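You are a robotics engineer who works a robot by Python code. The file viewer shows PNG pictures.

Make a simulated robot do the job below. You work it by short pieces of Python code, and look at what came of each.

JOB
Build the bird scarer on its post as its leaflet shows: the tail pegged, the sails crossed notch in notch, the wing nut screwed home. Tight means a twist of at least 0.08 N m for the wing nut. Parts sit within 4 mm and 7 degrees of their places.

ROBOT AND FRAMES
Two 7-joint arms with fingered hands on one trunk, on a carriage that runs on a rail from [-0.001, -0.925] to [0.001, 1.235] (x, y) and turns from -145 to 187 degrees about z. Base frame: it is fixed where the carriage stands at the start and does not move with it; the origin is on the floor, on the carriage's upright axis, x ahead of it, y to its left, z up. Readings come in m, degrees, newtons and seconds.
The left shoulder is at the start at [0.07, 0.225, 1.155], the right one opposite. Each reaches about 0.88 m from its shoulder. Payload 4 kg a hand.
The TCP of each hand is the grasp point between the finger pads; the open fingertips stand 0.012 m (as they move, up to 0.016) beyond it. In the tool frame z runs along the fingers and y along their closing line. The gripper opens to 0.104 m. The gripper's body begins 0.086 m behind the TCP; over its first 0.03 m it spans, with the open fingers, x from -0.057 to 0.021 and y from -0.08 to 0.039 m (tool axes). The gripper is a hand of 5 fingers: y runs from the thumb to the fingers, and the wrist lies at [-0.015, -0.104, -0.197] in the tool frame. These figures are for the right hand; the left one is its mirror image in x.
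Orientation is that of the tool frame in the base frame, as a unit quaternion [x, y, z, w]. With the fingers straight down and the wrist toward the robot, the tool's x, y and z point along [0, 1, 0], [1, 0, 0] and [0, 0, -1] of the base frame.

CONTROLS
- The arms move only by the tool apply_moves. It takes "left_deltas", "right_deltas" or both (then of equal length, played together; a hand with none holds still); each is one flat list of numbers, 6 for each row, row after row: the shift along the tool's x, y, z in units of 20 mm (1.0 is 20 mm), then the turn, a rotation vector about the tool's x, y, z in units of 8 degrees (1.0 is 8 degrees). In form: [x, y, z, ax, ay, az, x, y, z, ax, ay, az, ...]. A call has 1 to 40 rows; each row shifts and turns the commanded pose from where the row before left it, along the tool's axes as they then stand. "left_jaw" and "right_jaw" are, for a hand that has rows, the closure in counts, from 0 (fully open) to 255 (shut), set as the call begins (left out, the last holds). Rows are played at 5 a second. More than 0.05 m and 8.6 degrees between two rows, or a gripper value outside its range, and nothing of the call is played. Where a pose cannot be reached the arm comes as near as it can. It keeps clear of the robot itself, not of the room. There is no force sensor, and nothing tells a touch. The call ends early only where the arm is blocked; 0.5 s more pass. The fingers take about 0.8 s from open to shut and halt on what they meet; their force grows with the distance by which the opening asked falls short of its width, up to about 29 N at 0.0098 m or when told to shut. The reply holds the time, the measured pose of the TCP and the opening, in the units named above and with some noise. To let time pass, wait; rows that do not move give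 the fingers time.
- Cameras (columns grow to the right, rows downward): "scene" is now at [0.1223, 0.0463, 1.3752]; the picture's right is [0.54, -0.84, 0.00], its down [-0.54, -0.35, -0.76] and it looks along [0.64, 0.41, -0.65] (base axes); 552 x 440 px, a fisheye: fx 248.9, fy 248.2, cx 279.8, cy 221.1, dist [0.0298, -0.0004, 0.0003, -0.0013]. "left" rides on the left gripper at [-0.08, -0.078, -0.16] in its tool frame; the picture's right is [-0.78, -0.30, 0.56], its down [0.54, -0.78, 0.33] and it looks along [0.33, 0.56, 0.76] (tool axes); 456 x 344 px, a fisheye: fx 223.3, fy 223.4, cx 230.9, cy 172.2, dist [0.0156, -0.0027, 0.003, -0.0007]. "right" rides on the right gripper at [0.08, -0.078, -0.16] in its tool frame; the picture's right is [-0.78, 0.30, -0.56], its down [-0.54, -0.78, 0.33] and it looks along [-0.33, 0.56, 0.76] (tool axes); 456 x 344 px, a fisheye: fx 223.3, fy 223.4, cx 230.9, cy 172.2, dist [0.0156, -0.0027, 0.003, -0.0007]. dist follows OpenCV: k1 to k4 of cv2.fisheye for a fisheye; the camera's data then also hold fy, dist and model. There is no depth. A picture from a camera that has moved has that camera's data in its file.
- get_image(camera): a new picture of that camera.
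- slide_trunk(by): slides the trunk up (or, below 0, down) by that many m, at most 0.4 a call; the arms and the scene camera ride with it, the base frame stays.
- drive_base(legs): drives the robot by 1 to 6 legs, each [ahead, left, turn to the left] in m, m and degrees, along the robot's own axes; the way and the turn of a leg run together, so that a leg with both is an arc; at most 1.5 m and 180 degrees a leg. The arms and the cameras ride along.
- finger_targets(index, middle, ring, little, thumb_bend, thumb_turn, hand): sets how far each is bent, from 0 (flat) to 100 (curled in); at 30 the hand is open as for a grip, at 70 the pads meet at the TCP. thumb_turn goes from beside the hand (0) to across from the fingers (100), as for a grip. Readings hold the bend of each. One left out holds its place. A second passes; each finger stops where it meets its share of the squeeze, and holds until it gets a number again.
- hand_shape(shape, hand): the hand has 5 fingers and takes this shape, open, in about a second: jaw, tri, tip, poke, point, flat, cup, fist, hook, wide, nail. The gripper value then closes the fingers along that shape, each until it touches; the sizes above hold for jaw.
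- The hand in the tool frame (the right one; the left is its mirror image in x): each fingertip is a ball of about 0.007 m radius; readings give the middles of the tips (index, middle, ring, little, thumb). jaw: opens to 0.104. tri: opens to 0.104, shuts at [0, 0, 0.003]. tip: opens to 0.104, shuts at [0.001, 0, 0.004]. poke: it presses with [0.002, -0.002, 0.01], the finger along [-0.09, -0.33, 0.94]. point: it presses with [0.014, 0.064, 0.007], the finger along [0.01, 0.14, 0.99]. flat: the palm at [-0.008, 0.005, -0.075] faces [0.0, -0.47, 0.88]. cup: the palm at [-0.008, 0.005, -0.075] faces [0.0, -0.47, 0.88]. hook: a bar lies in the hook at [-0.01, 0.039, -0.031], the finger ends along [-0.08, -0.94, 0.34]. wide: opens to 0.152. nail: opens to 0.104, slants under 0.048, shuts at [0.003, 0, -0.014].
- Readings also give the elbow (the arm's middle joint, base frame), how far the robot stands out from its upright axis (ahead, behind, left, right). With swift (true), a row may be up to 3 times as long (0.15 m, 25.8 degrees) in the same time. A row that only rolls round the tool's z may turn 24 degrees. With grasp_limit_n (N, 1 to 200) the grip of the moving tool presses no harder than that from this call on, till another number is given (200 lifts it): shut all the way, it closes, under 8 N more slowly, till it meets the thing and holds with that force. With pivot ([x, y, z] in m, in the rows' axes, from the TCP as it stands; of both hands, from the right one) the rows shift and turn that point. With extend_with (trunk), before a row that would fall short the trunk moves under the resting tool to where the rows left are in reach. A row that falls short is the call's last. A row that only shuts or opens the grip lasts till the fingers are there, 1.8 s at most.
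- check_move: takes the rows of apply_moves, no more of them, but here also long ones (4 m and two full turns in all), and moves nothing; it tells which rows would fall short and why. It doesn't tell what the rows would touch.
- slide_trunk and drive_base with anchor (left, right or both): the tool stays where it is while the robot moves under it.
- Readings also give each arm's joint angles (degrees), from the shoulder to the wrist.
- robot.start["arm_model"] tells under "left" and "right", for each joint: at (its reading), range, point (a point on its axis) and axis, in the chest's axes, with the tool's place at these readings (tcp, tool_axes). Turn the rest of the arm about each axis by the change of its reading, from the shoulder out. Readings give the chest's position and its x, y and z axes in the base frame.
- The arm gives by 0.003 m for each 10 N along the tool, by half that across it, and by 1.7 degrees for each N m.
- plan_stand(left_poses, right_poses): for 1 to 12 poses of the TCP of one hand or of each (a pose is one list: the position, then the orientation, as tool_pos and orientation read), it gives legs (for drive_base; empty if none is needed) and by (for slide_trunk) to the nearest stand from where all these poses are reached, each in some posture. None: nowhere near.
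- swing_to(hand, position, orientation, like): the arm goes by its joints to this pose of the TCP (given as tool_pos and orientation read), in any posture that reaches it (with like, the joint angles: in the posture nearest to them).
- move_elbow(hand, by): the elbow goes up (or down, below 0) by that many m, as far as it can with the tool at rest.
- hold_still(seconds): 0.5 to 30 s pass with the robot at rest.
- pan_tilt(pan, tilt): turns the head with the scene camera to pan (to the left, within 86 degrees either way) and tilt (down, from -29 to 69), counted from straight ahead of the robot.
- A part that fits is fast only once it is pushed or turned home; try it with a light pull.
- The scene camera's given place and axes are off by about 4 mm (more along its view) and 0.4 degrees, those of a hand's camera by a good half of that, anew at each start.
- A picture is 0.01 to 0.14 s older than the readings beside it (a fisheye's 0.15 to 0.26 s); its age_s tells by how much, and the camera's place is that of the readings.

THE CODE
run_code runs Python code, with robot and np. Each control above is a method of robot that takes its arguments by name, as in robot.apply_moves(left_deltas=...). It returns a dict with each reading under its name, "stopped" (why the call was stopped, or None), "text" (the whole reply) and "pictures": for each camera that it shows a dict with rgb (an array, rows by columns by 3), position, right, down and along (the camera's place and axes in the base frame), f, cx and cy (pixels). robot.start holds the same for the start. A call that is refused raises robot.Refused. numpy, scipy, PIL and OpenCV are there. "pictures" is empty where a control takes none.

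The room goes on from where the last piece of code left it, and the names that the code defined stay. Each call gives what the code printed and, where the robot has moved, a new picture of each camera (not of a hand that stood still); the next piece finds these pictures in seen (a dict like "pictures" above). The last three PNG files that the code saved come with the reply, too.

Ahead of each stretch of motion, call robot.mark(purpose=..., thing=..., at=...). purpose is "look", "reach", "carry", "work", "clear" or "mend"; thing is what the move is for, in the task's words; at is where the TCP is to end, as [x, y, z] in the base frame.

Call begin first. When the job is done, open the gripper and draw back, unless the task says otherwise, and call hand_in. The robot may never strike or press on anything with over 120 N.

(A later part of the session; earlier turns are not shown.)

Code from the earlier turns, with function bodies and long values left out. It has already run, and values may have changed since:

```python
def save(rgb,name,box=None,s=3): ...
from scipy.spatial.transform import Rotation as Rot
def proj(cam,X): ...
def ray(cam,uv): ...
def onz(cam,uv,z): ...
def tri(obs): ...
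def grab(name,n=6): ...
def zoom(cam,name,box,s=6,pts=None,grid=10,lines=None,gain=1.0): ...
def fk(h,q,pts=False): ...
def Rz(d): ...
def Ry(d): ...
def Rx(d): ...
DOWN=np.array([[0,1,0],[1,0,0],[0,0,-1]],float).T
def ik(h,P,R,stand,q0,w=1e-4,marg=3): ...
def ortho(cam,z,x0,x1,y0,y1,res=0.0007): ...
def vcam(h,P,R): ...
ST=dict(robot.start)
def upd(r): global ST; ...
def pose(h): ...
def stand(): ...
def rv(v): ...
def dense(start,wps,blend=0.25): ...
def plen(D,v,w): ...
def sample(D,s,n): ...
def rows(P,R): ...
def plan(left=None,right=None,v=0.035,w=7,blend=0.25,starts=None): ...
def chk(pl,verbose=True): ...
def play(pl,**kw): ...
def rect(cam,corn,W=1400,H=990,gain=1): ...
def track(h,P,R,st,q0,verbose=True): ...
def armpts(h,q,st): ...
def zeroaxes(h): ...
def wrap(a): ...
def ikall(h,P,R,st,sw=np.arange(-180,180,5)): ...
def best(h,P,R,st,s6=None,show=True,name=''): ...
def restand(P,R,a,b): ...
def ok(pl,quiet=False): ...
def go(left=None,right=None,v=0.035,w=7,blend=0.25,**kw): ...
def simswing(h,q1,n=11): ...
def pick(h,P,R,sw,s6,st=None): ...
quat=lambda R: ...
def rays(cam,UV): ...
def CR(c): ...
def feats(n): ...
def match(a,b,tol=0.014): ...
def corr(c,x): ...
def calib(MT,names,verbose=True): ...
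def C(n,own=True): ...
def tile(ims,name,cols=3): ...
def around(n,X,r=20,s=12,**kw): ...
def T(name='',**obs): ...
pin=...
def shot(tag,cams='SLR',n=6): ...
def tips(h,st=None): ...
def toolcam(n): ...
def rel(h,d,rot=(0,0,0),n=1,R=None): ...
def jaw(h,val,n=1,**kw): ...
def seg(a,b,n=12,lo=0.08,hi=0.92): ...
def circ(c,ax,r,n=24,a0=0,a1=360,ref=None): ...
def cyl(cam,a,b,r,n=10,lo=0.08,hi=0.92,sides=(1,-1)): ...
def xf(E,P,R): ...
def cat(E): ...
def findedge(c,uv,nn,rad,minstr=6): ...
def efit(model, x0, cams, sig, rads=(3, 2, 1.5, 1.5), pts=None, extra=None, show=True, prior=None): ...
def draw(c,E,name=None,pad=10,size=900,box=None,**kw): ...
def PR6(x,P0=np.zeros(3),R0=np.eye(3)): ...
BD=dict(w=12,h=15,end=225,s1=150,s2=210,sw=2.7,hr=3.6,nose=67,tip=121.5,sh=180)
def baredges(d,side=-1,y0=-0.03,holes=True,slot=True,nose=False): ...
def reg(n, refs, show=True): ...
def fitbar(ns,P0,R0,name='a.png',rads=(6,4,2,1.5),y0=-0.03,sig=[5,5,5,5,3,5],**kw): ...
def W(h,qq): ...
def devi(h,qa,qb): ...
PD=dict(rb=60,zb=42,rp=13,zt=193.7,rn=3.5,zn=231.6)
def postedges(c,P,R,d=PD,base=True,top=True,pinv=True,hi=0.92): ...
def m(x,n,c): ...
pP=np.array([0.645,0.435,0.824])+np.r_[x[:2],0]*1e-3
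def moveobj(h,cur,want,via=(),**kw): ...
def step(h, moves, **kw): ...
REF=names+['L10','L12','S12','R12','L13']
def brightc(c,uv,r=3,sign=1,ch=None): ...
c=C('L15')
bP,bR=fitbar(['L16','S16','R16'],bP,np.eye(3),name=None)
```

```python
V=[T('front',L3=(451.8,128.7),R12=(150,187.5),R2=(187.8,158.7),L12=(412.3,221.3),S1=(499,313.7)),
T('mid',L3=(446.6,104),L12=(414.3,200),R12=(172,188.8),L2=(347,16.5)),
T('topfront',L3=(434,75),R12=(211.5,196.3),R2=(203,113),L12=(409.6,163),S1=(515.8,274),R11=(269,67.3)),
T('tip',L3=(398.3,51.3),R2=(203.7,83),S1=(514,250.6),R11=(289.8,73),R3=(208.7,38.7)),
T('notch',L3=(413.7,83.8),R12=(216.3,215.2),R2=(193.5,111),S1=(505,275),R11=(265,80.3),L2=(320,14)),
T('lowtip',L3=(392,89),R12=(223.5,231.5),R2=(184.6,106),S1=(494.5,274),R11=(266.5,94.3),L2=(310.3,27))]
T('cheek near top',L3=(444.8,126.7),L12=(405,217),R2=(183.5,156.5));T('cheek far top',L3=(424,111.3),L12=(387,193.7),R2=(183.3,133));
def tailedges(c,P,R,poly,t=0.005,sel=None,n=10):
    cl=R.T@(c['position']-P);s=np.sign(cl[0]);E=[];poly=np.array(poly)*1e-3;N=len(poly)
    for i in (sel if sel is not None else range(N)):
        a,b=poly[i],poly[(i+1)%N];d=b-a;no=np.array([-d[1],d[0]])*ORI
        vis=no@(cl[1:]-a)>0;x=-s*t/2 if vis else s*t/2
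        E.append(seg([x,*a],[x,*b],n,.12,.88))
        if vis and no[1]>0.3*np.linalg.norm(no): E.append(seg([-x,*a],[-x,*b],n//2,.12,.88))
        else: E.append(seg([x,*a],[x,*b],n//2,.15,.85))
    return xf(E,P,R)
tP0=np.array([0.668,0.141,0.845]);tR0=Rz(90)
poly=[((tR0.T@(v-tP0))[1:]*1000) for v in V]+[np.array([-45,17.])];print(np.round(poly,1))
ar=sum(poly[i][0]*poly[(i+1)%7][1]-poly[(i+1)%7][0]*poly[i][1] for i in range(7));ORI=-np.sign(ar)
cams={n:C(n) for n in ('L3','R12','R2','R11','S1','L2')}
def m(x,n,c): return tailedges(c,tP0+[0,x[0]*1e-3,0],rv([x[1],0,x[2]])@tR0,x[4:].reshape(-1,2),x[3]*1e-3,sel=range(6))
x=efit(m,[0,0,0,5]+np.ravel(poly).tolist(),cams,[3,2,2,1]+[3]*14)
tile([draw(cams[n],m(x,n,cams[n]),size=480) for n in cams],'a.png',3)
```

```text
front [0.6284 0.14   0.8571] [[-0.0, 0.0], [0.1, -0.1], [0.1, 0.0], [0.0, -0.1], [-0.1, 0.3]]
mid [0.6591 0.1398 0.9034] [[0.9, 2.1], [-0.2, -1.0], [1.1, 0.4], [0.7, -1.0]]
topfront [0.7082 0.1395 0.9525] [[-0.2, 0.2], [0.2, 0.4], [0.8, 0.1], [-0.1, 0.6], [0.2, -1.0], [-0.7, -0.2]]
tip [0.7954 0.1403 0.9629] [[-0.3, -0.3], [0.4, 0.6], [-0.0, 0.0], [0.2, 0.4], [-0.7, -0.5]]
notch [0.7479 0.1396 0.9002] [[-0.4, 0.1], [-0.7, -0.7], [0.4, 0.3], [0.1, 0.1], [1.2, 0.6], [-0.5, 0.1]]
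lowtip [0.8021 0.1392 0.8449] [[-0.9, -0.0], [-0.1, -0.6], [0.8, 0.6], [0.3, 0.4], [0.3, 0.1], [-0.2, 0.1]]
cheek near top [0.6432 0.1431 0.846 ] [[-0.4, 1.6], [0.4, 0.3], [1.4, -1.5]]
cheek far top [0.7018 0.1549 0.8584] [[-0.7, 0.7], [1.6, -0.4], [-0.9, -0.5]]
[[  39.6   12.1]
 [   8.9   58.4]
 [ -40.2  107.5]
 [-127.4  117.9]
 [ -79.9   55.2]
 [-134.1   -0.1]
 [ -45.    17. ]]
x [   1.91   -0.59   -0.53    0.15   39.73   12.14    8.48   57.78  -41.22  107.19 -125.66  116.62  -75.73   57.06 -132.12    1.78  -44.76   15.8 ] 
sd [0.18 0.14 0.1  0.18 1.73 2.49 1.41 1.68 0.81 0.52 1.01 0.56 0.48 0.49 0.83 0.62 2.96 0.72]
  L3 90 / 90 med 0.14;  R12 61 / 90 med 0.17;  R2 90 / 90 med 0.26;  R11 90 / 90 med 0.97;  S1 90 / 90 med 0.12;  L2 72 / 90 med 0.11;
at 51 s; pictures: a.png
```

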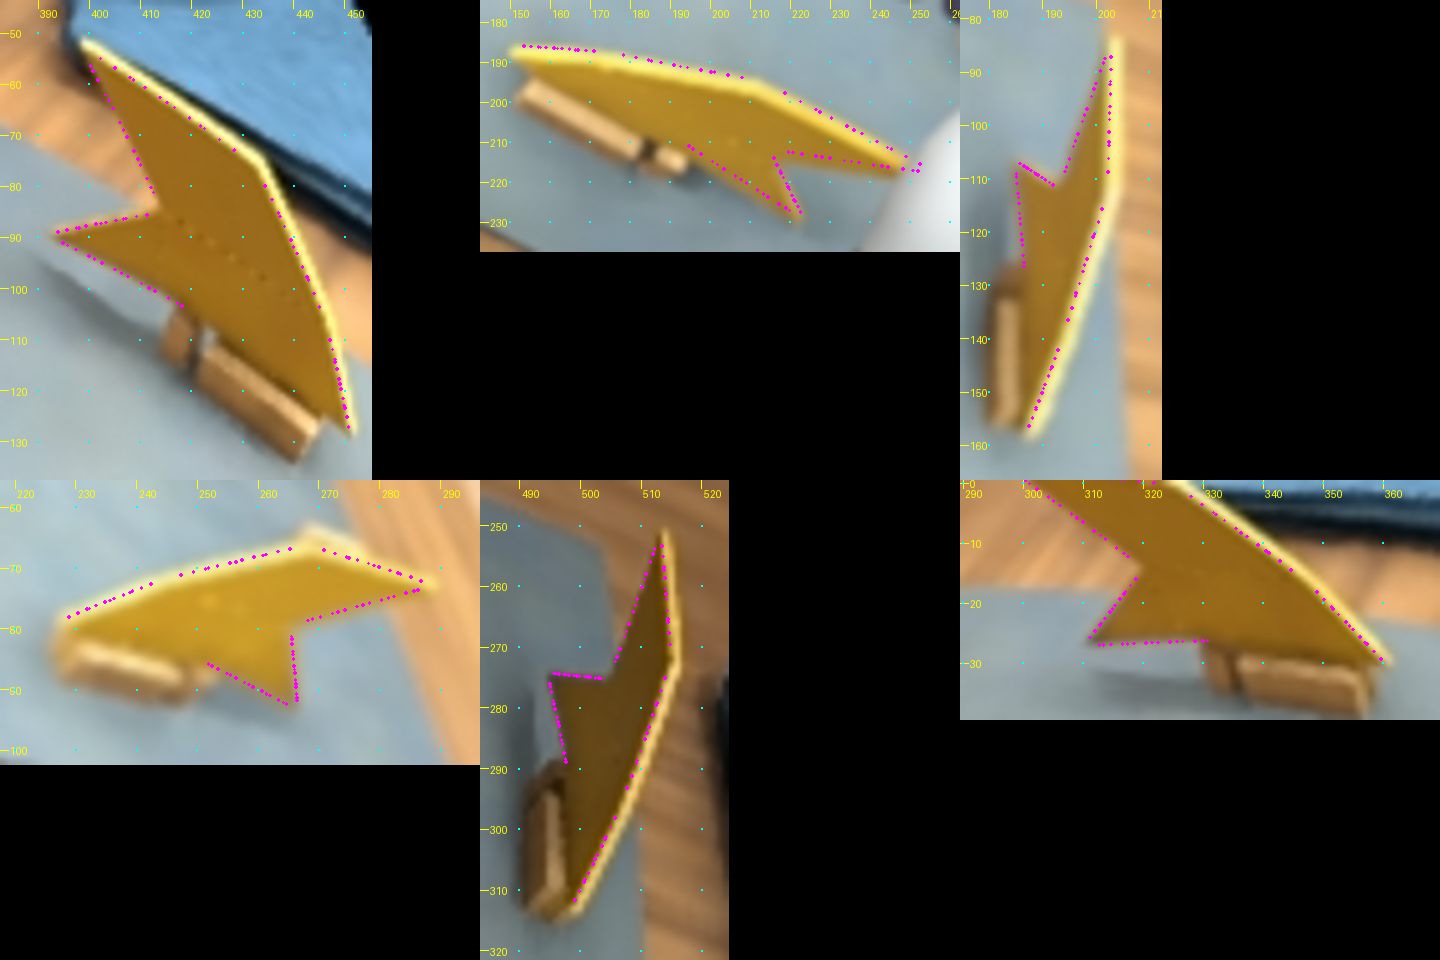

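```python
RT=Rz(90)@DOWN
ok(plan(right=[([0.69,0.14,1.0],RT),([0.69,0.14,0.902],RT),([0.69,0.14,0.96],RT),([0.66,0.12,1.13],Rz(45)@DOWN),([0.647,0.233,1.135],DOWN),([0.647,0.233,1.09],DOWN)]))
robot.mark(purpose='reach',thing='tail',at=[0.69,0.14,0.902])
go(right=[([0.69,0.137,1.0],RT),([0.69,0.140,0.945],RT)],v=0.025,right_jaw=150,blend=0.2)
shot('17','R');reg('R17',REF)
print(ST['right_fingertips'])
cams={n:C(n) for n in ('L3','R12','R2','R11','S1','L2','R17')}
def m(x,n,c): return tailedges(c,tP0+[0,x[0]*1e-3,0],rv([x[1],0,x[2]])@tR0,x[4:].reshape(-1,2),x[3]*1e-3,sel=range(6) if n!='R17' else [0,1,5])
x=efit(m,[-1.3,0,0,5]+[39.6,12,8.5,58,-41,107,-127,117,-78,56,-134,0,-45,15.5],cams,[3,2,2,.01]+[3]*14,rads=(1.2,1.2,1.2,1.0))
TPOLY=x[4:].reshape(-1,2)
tile([draw(cams[n],m(x,n,cams[n]),size=480) for n in cams if n!='L2'],'a.png',3)
```

```text
right 23 rows ok
right at [0.6894 0.1402 0.9428] err mm [-0.6  0.2 -2.2] deg [-0.2 -0.3 -0.1] w 0.0433 q [ 79.  39. -64.  45. 107. -90. -79.]
R17 636 [ 1.86 -1.66 -1.25 -0.05 -0.16  0.04] [0.21 0.38 0.29 0.02 0.01 0.01]
[[0.0061, 0.028, 0.0038], [-0.0113, 0.0293, 0.0031], [-0.0273, 0.029, 0.0001], [-0.0427, 0.0313, -0.012], [0.0004, -0.0282, 0.0019]]
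x [  -0.35    0.15   -0.08    5.     40.07   12.3     9.51   58.96  -39.88  108.72 -126.84  117.75  -75.12   57.13 -130.02    3.37  -45.13   16.37] 
sd [0.16 0.12 0.08 0.01 1.69 2.52 1.48 1.76 0.84 0.59 0.95 0.6  0.42 0.44 0.81 0.57 2.97 0.65]
  L3 82 / 90 med 0.11;  R12 82 / 90 med 0.26;  R2 89 / 90 med 0.28;  R11 69 / 90 med 0.38;  S1 89 / 90 med 0.12;  L2 63 / 90 med 0.12;  R17 33 / 45 med 0.37;
at 53 s; pictures: scene, right, a.png
```

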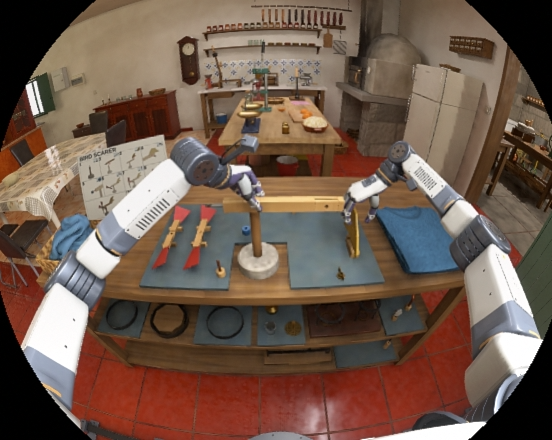

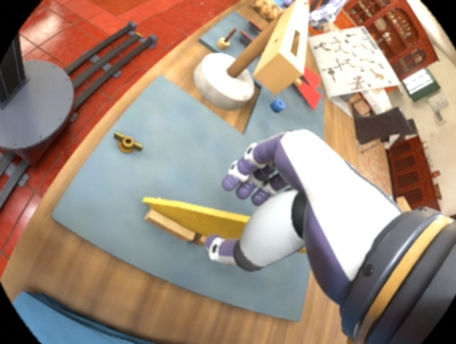

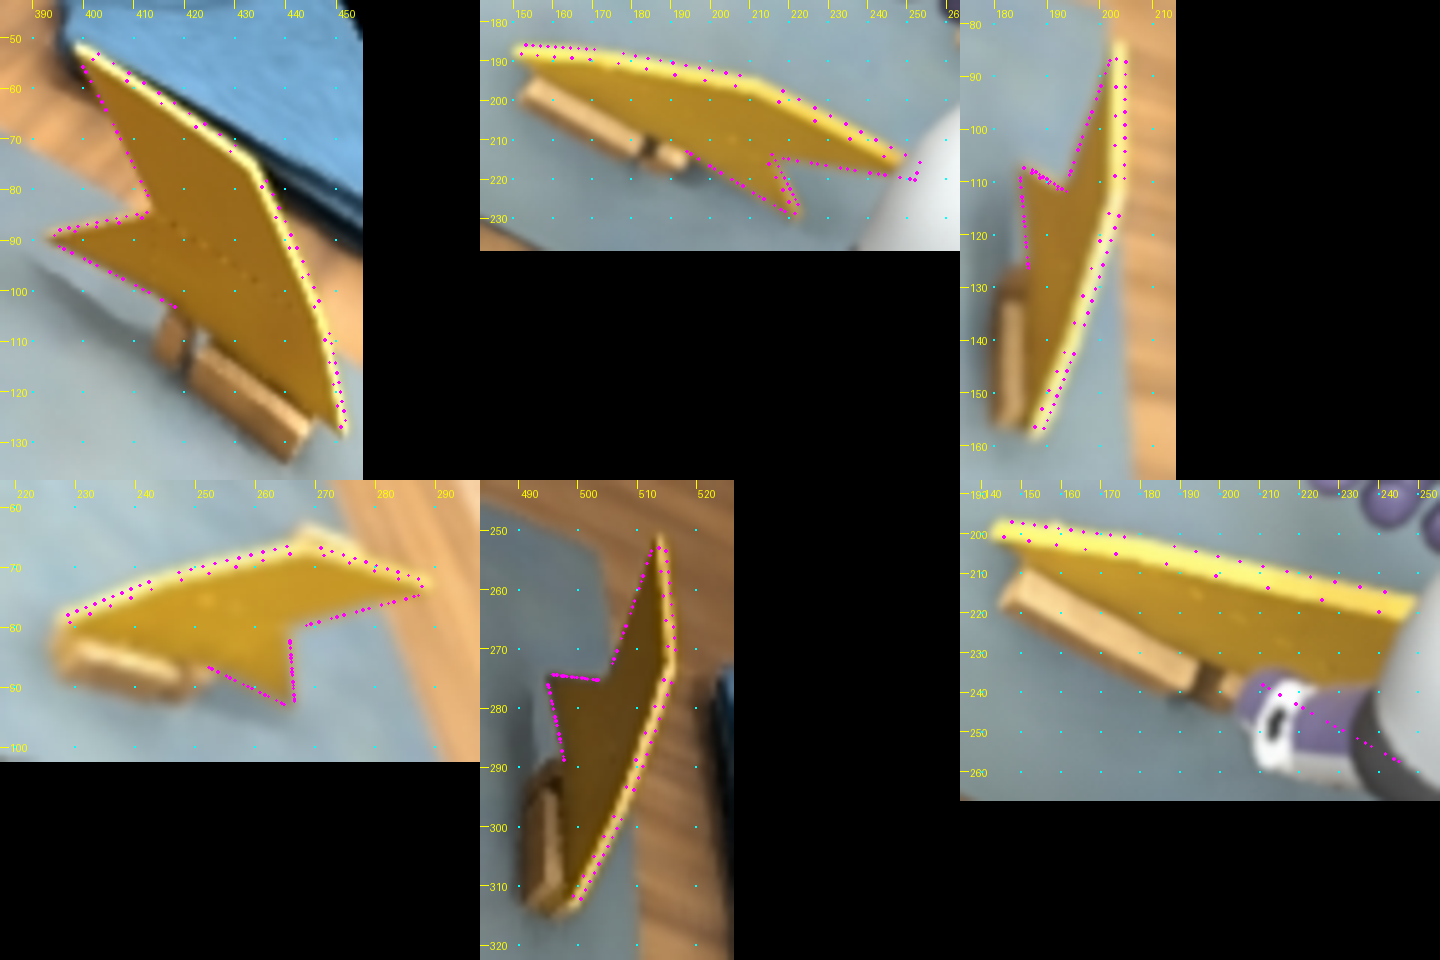

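```python
go(right=[([0.690,0.1422,0.903],RT)],v=0.015)
jaw('right',255)
shot('18','R')
robot.mark(purpose='carry',thing='tail',at=[0.69,0.142,0.955])
step('right',[([0,0,8],[0,0,0],2),([0,0,44],[0,0,0],4)])
print(ST['right_fingertips'])
shot('19')
for n in ('L19','S19','R19'): reg(n,REF)
tile([around(n,[0.70,0.14,0.93],r=r,s=350/r,gain=g) for n,r,g in (('R19',70,1),('L19',50,1),('S19',40,1.3))],'a.png',2)
```

```text
right at [0.6884 0.1416 0.9046] err mm [-1.6 -0.6  1.6] deg [0.3 0.3 0. ] w 0.0433 q [ 76.  38. -66.  43. 108. -87. -82.]
right width 0.0009 [71.0, 70.0, 70.0, 71.0, 69.0, 100.0] [[4.9, 6.0, 3.6], [-9.4, 5.9, 2.6], [-27.4, 5.4, -0.1], [-43.2, 5.4, -12.1], [0.7, -8.6, 3.8]]
right moved mm [-0.3  1.2 53.2] at [0.6884 0.1425 0.9576] w 0.0009 t 58.2
[[0.0073, 0.0066, 0.0041], [-0.0094, 0.0059, 0.0026], [-0.0278, 0.0044, 0.0001], [-0.042, 0.0019, -0.012], [0.002, -0.0083, 0.0019]]
L19 1369 [ 0.32 -0.21 -1.22 -0.07  0.03 -0.03] [0.15 0.13 0.12 0.01 0.01 0.01]
S19 1161 [-1.26  0.43  0.13  0.04  0.01 -0.07] [0.3  0.17 0.28 0.01 0.01 0.01]
R19 636 [-2.   -0.48  3.04 -0.17 -0.02 -0.01] [0.18 0.32 0.29 0.02 0.01 0.01]
at 58 s; pictures: scene, right, a.png
```

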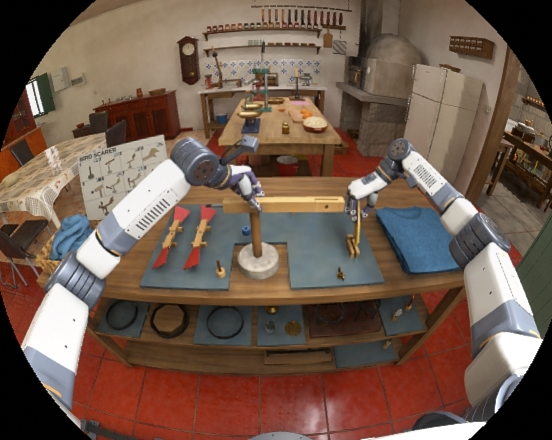

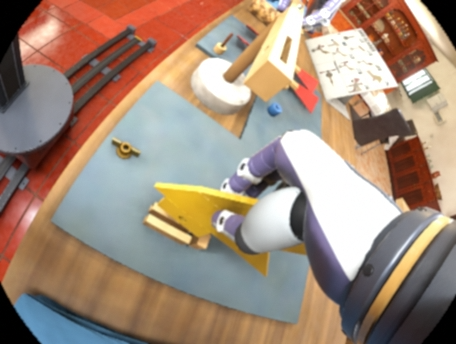

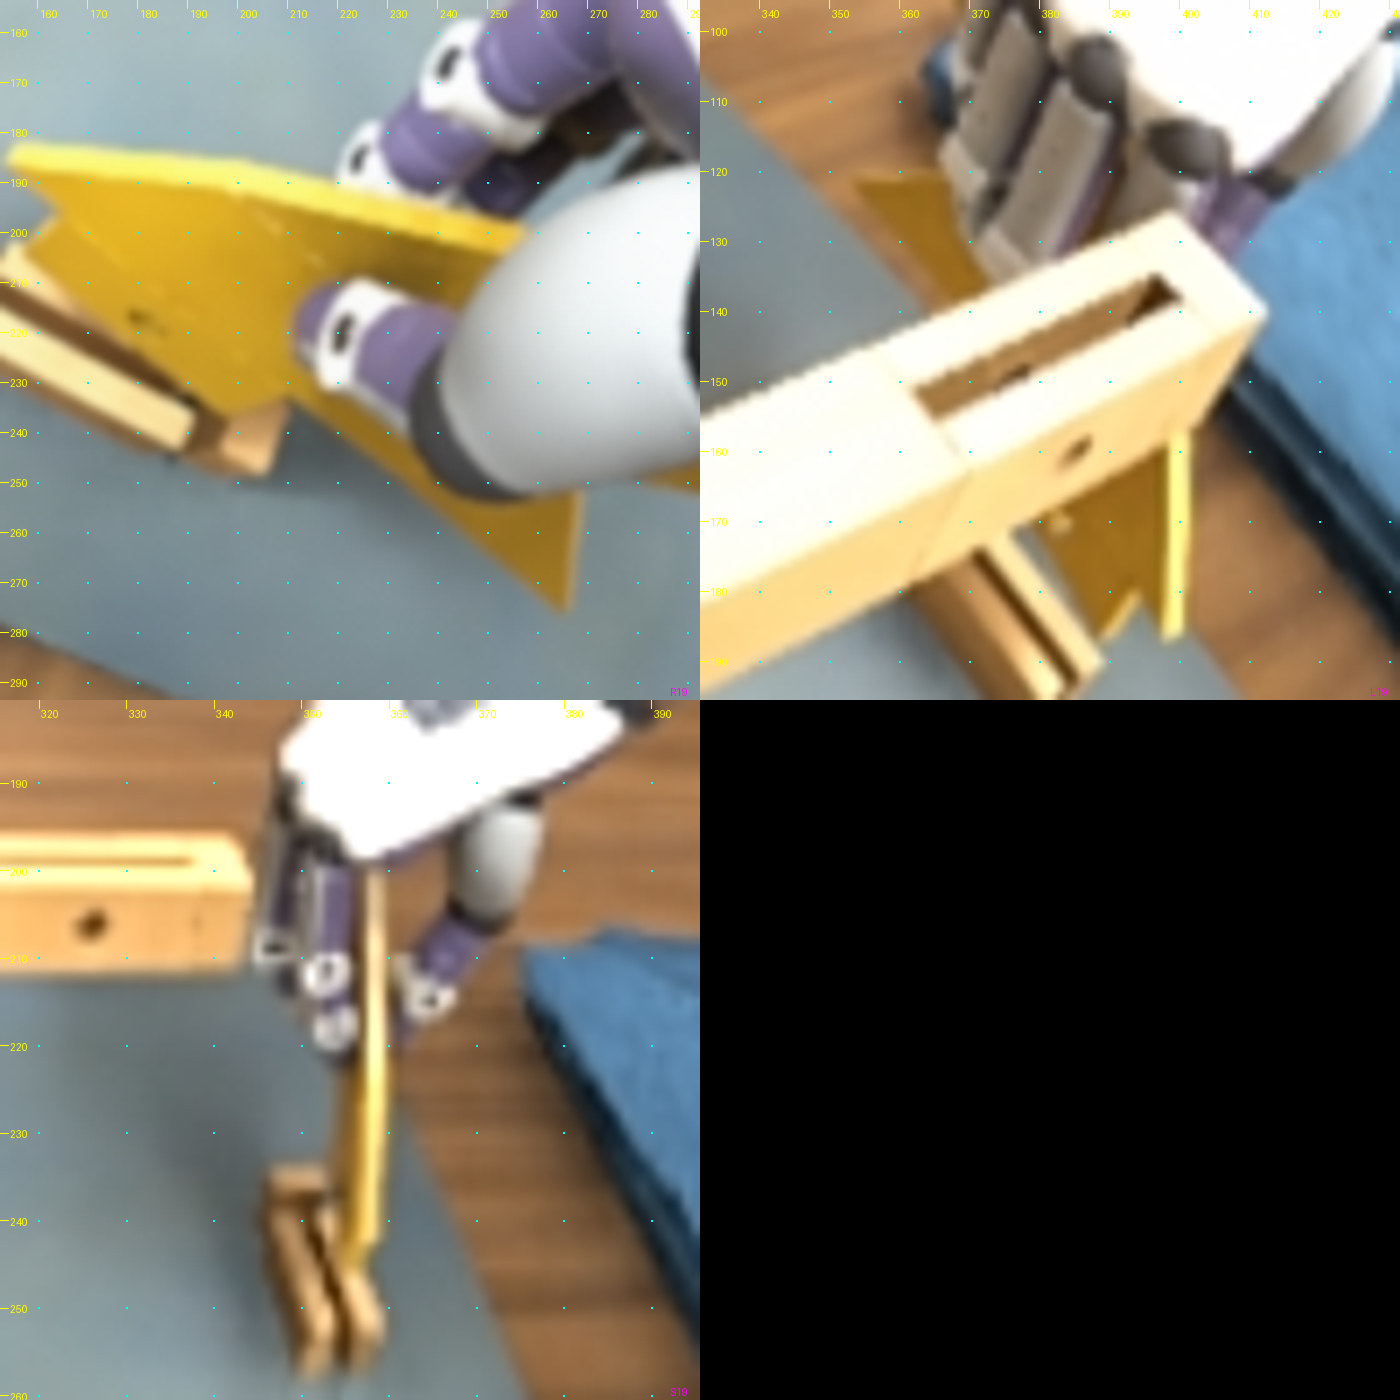

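```python
robot.mark(purpose='carry',thing='tail',at=[0.647,0.232,1.145])
go(right=[([0.68,0.135,1.04],Rz(80)@DOWN),([0.655,0.14,1.135],Rz(40)@DOWN),([0.647,0.232,1.145],DOWN)],v=0.028,w=7)
print(ST['right_fingertips'])
shot('20')
for n in ('L20','S20','R20'): reg(n,REF)
tile([around(n,[0.645,0.23,1.10],r=r,s=350/r,gain=g) for n,r,g in (('R20',70,.9),('L20',70,.9),('S20',50,1.))],'a.png',2)
```

```text
right at [0.6471 0.2326 1.1438] err mm [ 0.1  0.6 -1.2] deg [-0.5  0.2  0.3] w 0.0 q [104.  44. -77.  91.  71. -90.  51.]
[[0.0073, 0.0066, 0.0041], [-0.0117, 0.0048, 0.0038], [-0.0281, 0.0026, -0.0001], [-0.042, 0.0019, -0.012], [0.0016, -0.0078, 0.0019]]
L20 1302 [ 0.43 -0.13 -1.48 -0.04  0.04 -0.05] [0.16 0.14 0.13 0.01 0.01 0.01]
S20 752 [-0.95  0.   -0.2   0.03  0.01 -0.08] [0.35 0.2  0.35 0.01 0.01 0.01]
R20 654 [-0.4  -0.86  0.84 -0.08  0.03  0.03] [0.26 0.23 0.23 0.02 0.01 0.02]
at 62 s; pictures: scene, right, a.png
```

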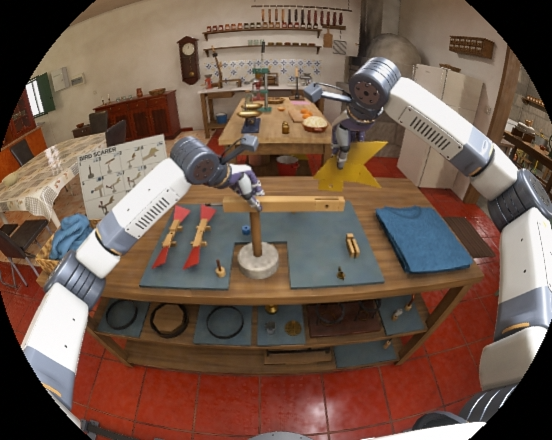

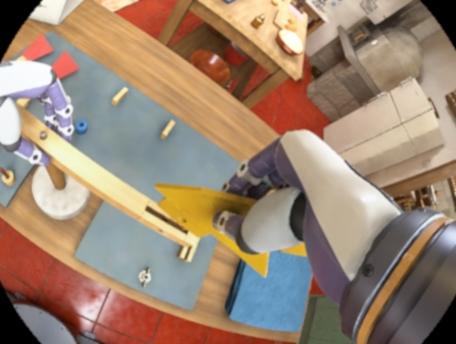

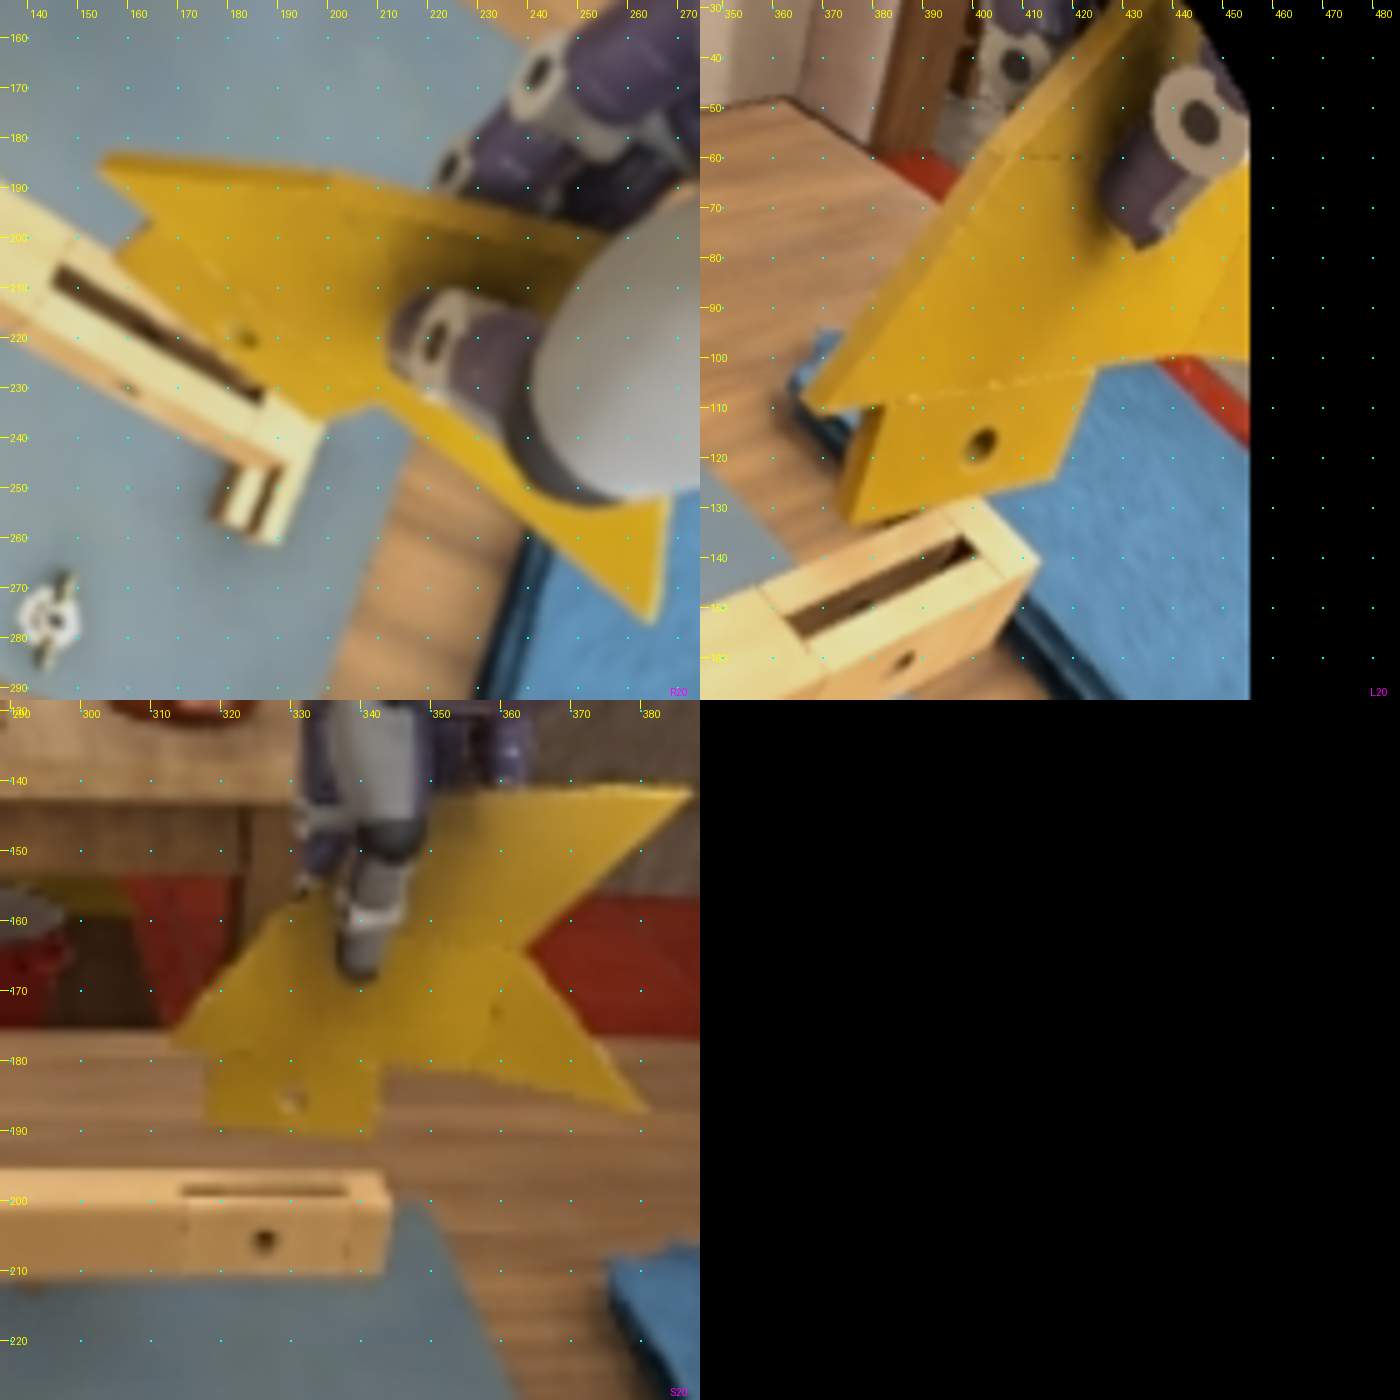

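```python
tv=dict(front=T('front',R20=(153.3,186.3),L20=(367.3,111.8),S20=(312.3,177.8)),
tabFT=T('tab front top',R20=(165,197),L20=(382.6,109.4),S20=(317.8,178.7)),
tabFB=T('tab front bot',R20=(157.5,204),L20=(375.6,133.2),S20=(317.5,189)),
tabBB=T('tab back bot',R20=(197.7,237.3),L20=(416.3,124),S20=(341.7,191.2)),
tabBT=T('tab back top',R20=(210.2,233.4),L20=(424.7,102),S20=(342.8,180.3)),
hole=T('hole',R20=(183.3,219.5),L20=(401.5,117.2),S20=(330.2,186)),
low=T('low',R20=(265,278),S20=(381.8,187.3)))
ey=tv['tabFB']-tv['tabBB'];ey/=np.linalg.norm(ey)
ez=(tv['tabFT']+tv['tabBT']-tv['tabFB']-tv['tabBB']);ez-=ey*(ez@ey);ez/=np.linalg.norm(ez);tR=np.stack([np.cross(ey,ez),ey,ez],1);tP=tv['hole']+tR[:,0]*0.0025
print(Rot.from_matrix(tR).as_euler('xyz',degrees=True))
for k,v in tv.items(): print(k,np.round(tR.T@(v-tP)*1000,1))
def onplane(c,uv,P,n):
    d=ray(c,uv);return c['position']+d*((P-c['position'])@n)/(d@n)
for uv in [(387.7,141.7),(363.3,164),(355.5,181.5),(326.5,160.5)]: print(np.round(tR.T@(onplane(C('S20'),uv,tv['hole'],tR[:,0])-tP)*1000,1))
```

```text
front [0.6523 0.2937 1.0971] [[-0.0, -0.4], [0.4, -0.1], [-0.2, 0.9]]
tab front top [0.6484 0.2789 1.0984] [[-0.3, -0.2], [0.0, -0.2], [0.8, 0.3]]
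tab front bot [0.6467 0.2779 1.0711] [[-0.5, 0.4], [-0.3, -0.5], [0.6, 0.3]]
tab back bot [0.6364 0.2202 1.0714] [[-0.3, 0.0], [-0.0, -0.2], [0.4, 0.1]]
tab back top [0.6388 0.2204 1.0989] [[-0.3, -0.4], [0.3, -0.2], [0.6, 0.6]]
hole [0.6429 0.248  1.0836] [[-0.2, -0.3], [0.0, 0.2], [0.8, -0.4]]
low [0.6207 0.1266 1.0927] [[0.1, 0.0], [-0.2, 0.1]]
[ -0.2312   3.9208 -10.1837]
front [-2.3 46.6 13.8]
tabFT [-3.7 31.3 14.9]
tabFB [ -3.2  30.1 -12.4]
tabBB [ -3.2 -28.4 -12.4]
tabBT [ -2.7 -28.   15.3]
hole [-2.5 -0.  -0. ]
low [  -3.5 -123.4    8.6]
[  -2.5 -116.7  122.2]
[ -2.5 -68.8  62.5]
[ -2.5 -57.1  16.6]
[-2.5 16.8 62.5]
at 62 s; pictures: none, as the robot has not moved
```

```python
TPOLY=np.array([[46,15],[16,61],[-33,112],[-117,122],[-68,61],[-124,8],[-57,15],[-29.2,15],[-29.2,-12.5],[29.2,-12.5],[29.2,15]],float)
ORI=-np.sign(sum(TPOLY[i][0]*TPOLY[(i+1)%11][1]-TPOLY[(i+1)%11][0]*TPOLY[i][1] for i in range(11)))
def tailE(c,P,R,sel,poly=None,t=0.005,hole=False):
    poly=(TPOLY if poly is None else poly)*1e-3;cl=R.T@(c['position']-P);s=np.sign(cl[0]);E=[];N=len(poly)
    for i in sel:
        lo,hi=.12,.88
        if isinstance(i,tuple): i,lo,hi=i
        a,b=poly[i],poly[(i+1)%N];d=b-a;no=np.array([-d[1],d[0]])*ORI;x=-s*t/2 if no@(cl[1:]-a)>0 else s*t/2
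        E.append(seg([x,*a],[x,*b],int(np.clip(np.linalg.norm(d)*(hi-lo)/0.003,4,14)),lo,hi))
    if hole: E.append(circ([s*t/2,0,0],[1,0,0],0.0035,10))
    return xf(E,P,R)
def nuis(E,c,x):
    # camera error as a motion of the scene about the camera
    Q=rv(x[3:6]);p=c['position'];return [((P-p)@Q.T+p+np.array(x[:3])*1e-3,Tn@Q.T) for P,Tn in E]
def jfit(ns,objs,nsig=(.4,.4,.4,.03,.03,.03),rads=(3,2,1.5,1.2),name='a.png',size=720,box=None,extra=None,pts=None):
    # objs: list of (P0,R0,sig6,edges(n,c,P,R,xe),xe0,xesig)
    cams={n:C(n) for n in ns};x0=[];sg=[];sl=[]
    for o in objs:
        k=len(x0);xe=list(o[4]) if len(o)>4 else [];x0+=[0]*6+xe;sg+=list(o[2])+(list(o[5]) if xe else []);sl.append((k,len(x0)))
    k0=len(x0);x0+=[0]*6*len(ns);sg+=list(nsig)*len(ns)
    def m(x,n,c):
        E=[]
        for o,(a,b) in zip(objs,sl): E+=o[3](n,c,*PR6(x[a:a+6],o[0],o[1]),x[a+6:b])
        i=k0+6*ns.index(n);return nuis(E,c,x[i:i+6])
    pf=None
    if pts:
        def pf(x):
            out=[]
            for n,oi,Xl,uv in pts:
                a,b=sl[oi];P,R=PR6(x[a:a+6],objs[oi][0],objs[oi][1]);Xl=Xl(x[a+6:b]) if callable(Xl) else np.array(Xl)
                i=k0+6*ns.index(n);out.append((n,nuis([((P+R@Xl)[None],np.zeros((1,3)))],cams[n],x[i:i+6])[0][0][0],np.array(uv)))
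            return out
    import io,contextlib
    b_=io.StringIO()
    with contextlib.redirect_stdout(b_): x=efit(m,x0,cams,sg,rads=rads,pts=pf)
    print(b_.getvalue().strip().split('\n')[-1])
    if name: tile([draw(cams[n],m(x,n,cams[n]),size=size,box=(box or {}).get(n)) for n in ns if m(x,n,cams[n])],name,2)
    out=[]
    for o,(a,b) in zip(objs,sl):
        P,R=PR6(x[a:a+6],o[0],o[1]);print(' pose',P,np.round(Rot.from_matrix(R).as_euler('xyz',degrees=True),2),np.round(x[a+6:b],1));out.append((P,R,x[a+6:b]))
    return out
def barobj(n,c,P,R,xe):
    side=np.sign((R.T@(c['position']-P))[0])
    return xf(baredges(BD,side=side,y0=-0.03,holes=False,slot=n[0]!='S',nose=n[0]=='S')+([circ([side*.012,-.18,0],[1,0,0],.0035,10)] if n[0]!='R' else []),P,R)
SEL={'S':[0,(2,.3,.9),3,4,5,6,7,8,9],'L':[0,(1,.1,.6),7,8,9,10,(6,.3,.9)],'R':[0,(1,.1,.5),(4,.55,.9),5,7,8,9,10]}
def tailobj(n,c,P,R,xe): return tailE(c,P,R,SEL[n[0]],TPOLY+np.reshape(xe,(-1,2)) if len(xe) else None,hole=n[0]=='L')
sgp=np.full((11,2),1.5);sgp[6:,:]=0.4;sgp[8,1]=sgp[9,1]=0.1
(bP,bR,_),(tP,tR,xe)=jfit(['L20','R20','S20'],[(bP,np.eye(3),[2,2,2,2,1,2],barobj),(tP,tR,[2,2,2,2,2,2],tailobj,[0]*22,sgp.ravel())])
TPOLY=TPOLY+xe.reshape(-1,2);print(np.round(TPOLY,1).tolist())
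def relto(bP,bR,tP,tR,off): print('rel mm',np.round((bR.T@(tP-bP)-off)*1000,2),'deg',np.round(Rot.from_matrix(bR.T@tR).as_rotvec(degrees=True),2))
relto(bP,bR,tP,tR,[0,-.18,0])
```

```text
Traceback (most recent call last):
  File "code42", line 49, in <module>
    (bP,bR,_),(tP,tR,xe)=jfit(['L20','R20','S20'],[(bP,np.eye(3),[2,2,2,2,1,2],barobj),(tP,tR,[2,2,2,2,2,2],tailobj,[0]*22,sgp.ravel())])
                         ~~~~^^^^^^^^^^^^^^^^^^^^^^^^^^^^^^^^^^^^^^^^^^^^^^^^^^^^^^^^^^^^^^^^^^^^^^^^^^^^^^^^^^^^^^^^^^^^^^^^^^^^^^^^^^^^
  File "code42", line 36, in jfit
    with contextlib.redirect_stdout(b_): x=efit(m,x0,cams,sg,rads=rads,pts=pf)
                                           ~~~~^^^^^^^^^^^^^^^^^^^^^^^^^^^^^^^
  File "code26", line 45, in efit
    s=least_squares(f,x,x_scale=sig);x=s.x
  File "code26", line 40, in f
    d=((proj(cams[n],cat(model(y,n,cams[n]))[0])-e)*nn).sum(1)[g]/0.4
        ~~~~~~~~~~~~~~~~~~~~~~~~~~~~~~~~~~~~~~~~^~
ValueError: operands could not be broadcast together with shapes (197,2) (195,2)
at 62 s; pictures: none, as the robot has not moved
```

```python
def tailE(c,P,R,sel,poly=None,t=0.005,hole=False):
    poly=(TPOLY if poly is None else poly)*1e-3;cl=R.T@(c['position']-P);s=np.sign(cl[0]);E=[];N=len(poly)
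    for i in sel:
        lo,hi=.12,.88
        if isinstance(i,tuple): i,lo,hi=i
        a,b=poly[i],poly[(i+1)%N];d=b-a;no=np.array([-d[1],d[0]])*ORI;x=-s*t/2 if no@(cl[1:]-a)>0 else s*t/2
        E.append(seg([x,*a],[x,*b],int(np.clip(np.linalg.norm(TPOLY[i]-TPOLY[(i+1)%N])*(hi-lo)/3,4,14)),lo,hi))
    if hole: E.append(circ([s*t/2,0,0],[1,0,0],0.0035,10))
    return xf(E,P,R)
(bP,bR,_),(tP,tR,xe)=jfit(['L20','R20','S20'],[(bP,np.eye(3),[2,2,2,2,1,2],barobj),(tP,tR,[2,2,2,2,2,2],tailobj,[0]*22,sgp.ravel())])
TPOLY=TPOLY+xe.reshape(-1,2);print(np.round(TPOLY,1).tolist())
def relto(bP,bR,tP,tR,off): print('rel mm',np.round((bR.T@(tP-bP)-off)*1000,2),'deg',np.round(Rot.from_matrix(bR.T@tR).as_rotvec(degrees=True),2))
relto(bP,bR,tP,tR,[0,-.18,0])
```

```text
L20 194 / 195 med 0.08;  R20 172 / 190 med 0.08;  S20 213 / 216 med 0.16;
 pose [0.6454 0.4353 1.0329] [ 0.63 -0.63 -0.29] []
 pose [0.6448 0.2488 1.0835] [ -0.15   5.43 -10.14] [-0.2 -0.9 -0.7 -0.8 -0.2 -1.1 -1.7 -0.5 -1.8 -0.2 -1.4 -0.2 -0.   0.3  0.   0.3  0.1 -0.   0.4 -0.   0.3 -0.2]
[[45.8, 14.1], [15.3, 60.2], [-33.2, 110.9], [-118.7, 121.5], [-69.8, 60.8], [-125.4, 7.8], [-57.0, 15.3], [-29.2, 15.3], [-29.1, -12.5], [29.6, -12.5], [29.5, 14.8]]
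rel mm [ 0.97 -5.85 52.65] deg [-0.36  6.01 -9.87]
at 62 s; pictures: a.png
```

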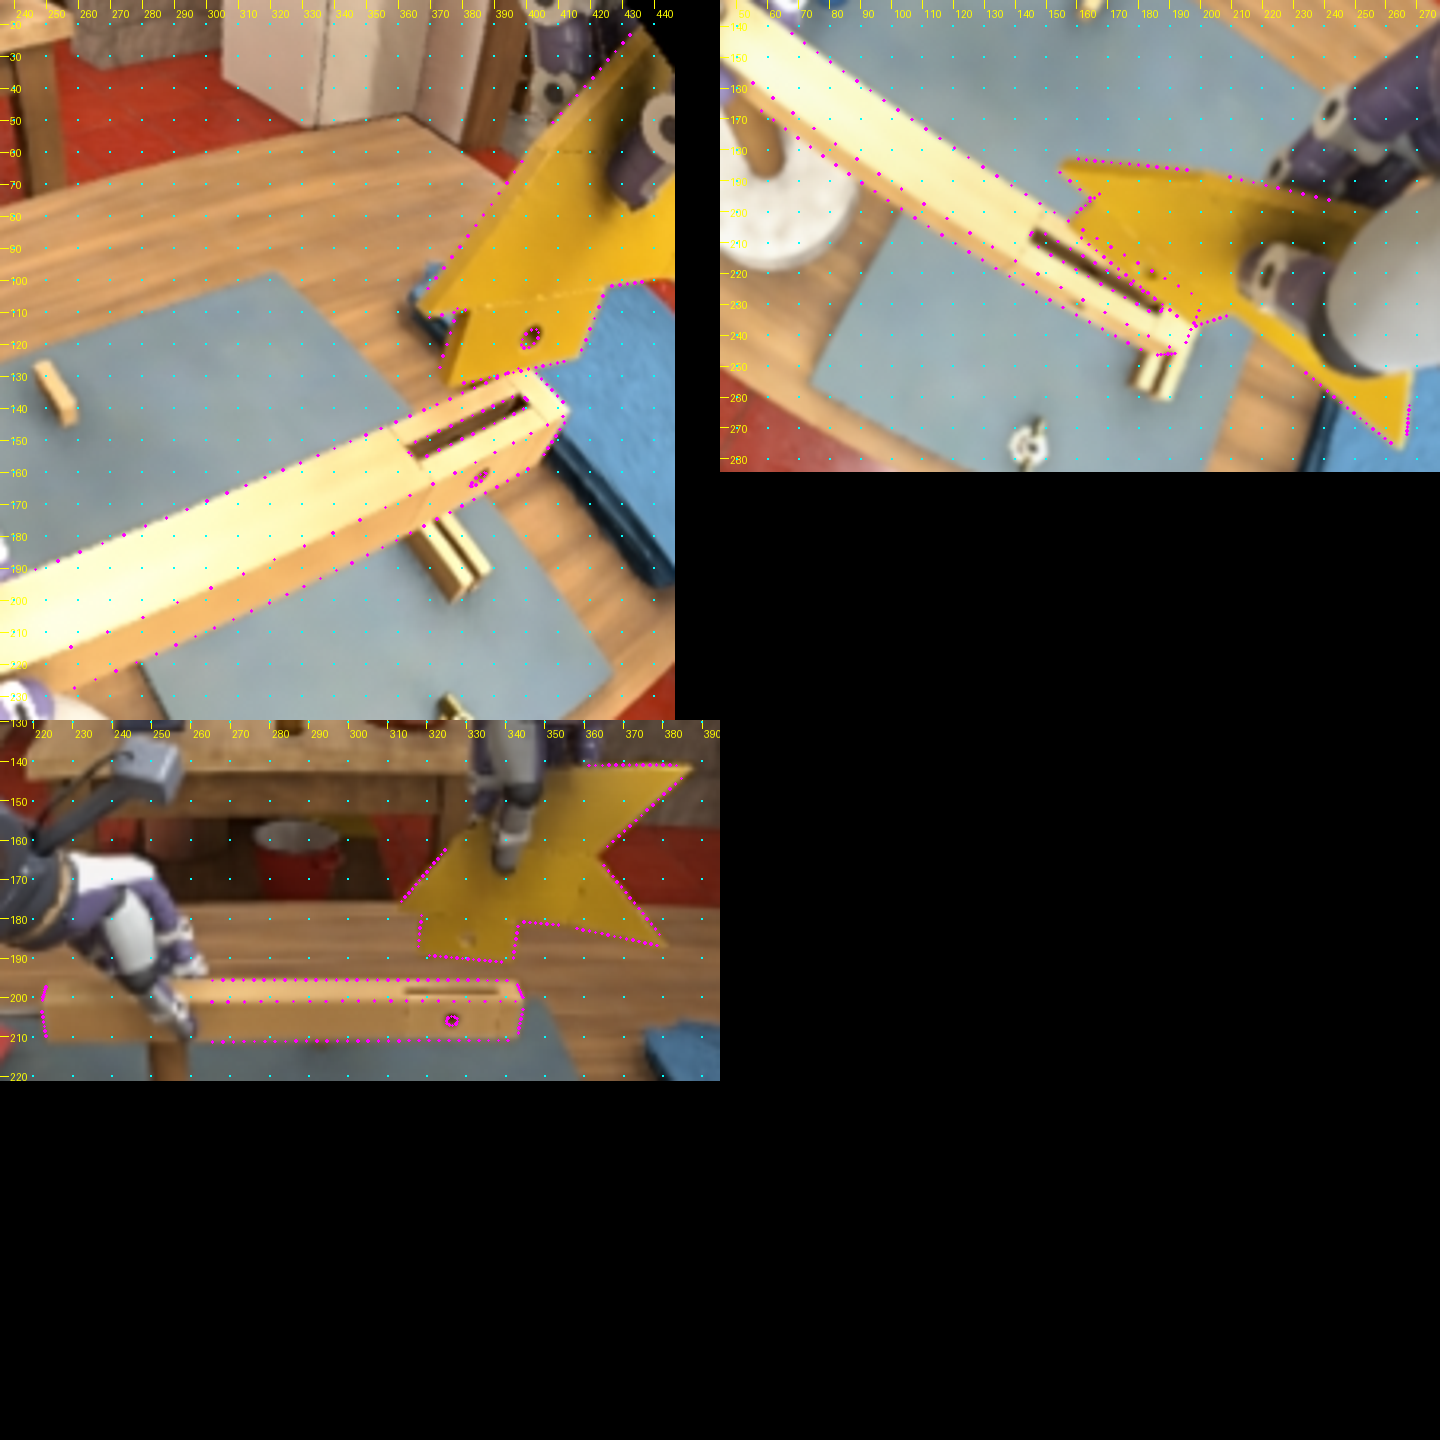

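```python
want=(bP+bR@[0,-.18,0.032],bR)
wp=moveobj('right',(tP,tR),want);print(wp[-1][0])
robot.mark(purpose='carry',thing='tail',at=wp[-1][0].tolist())
go(right=wp,v=0.008,w=2.5)
shot('21')
for n in ('L21','S21','R21'): reg(n,REF+['R20'])
(bP,bR,_),(tP,tR,xe)=jfit(['L21','R21','S21'],[(bP,bR,[2,2,2,2,1,2],barobj),(*want,[2,2,2,2,2,2],tailobj)],rads=(2,2,1.5,1.2),box={'L21':(345,90,435,180),'R21':(135,170,225,260),'S21':(300,150,390,220)})
relto(bP,bR,tP,tR,[0,-.18,0])
```

```text
[0.6427 0.2385 1.1232]
right at [0.6437 0.2378 1.1246] err mm [ 1.  -0.7  1.4] deg [ 0.2 -0.1 -0.3] w 0.0 q [100.  49. -76.  99.  68. -81.  46.]
L21 1396 [ 0.42 -0.2  -1.53 -0.05  0.05 -0.04] [0.15 0.13 0.13 0.01 0.01 0.01]
S21 791 [-1.23  0.06 -1.05  0.02  0.01 -0.08] [0.34 0.2  0.32 0.01 0.01 0.01]
R21 937 [ 2.38 -2.06  0.03 -0.58 -0.19  0.15] [0.18 0.21 0.15 0.01 0.01 0.01]
  L21 183 / 197 med 0.15;  R21 168 / 192 med 0.08;  S21 210 / 218 med 0.17;
 pose [0.6453 0.4353 1.0327] [ 0.72 -0.81 -0.36] []
 pose [0.6433 0.2543 1.0652] [ 1.04 -0.06 -1.05] []
rel mm [-0.39 -0.57 34.78] deg [ 0.32  0.74 -0.7 ]
at 64 s; pictures: scene, right, a.png
```

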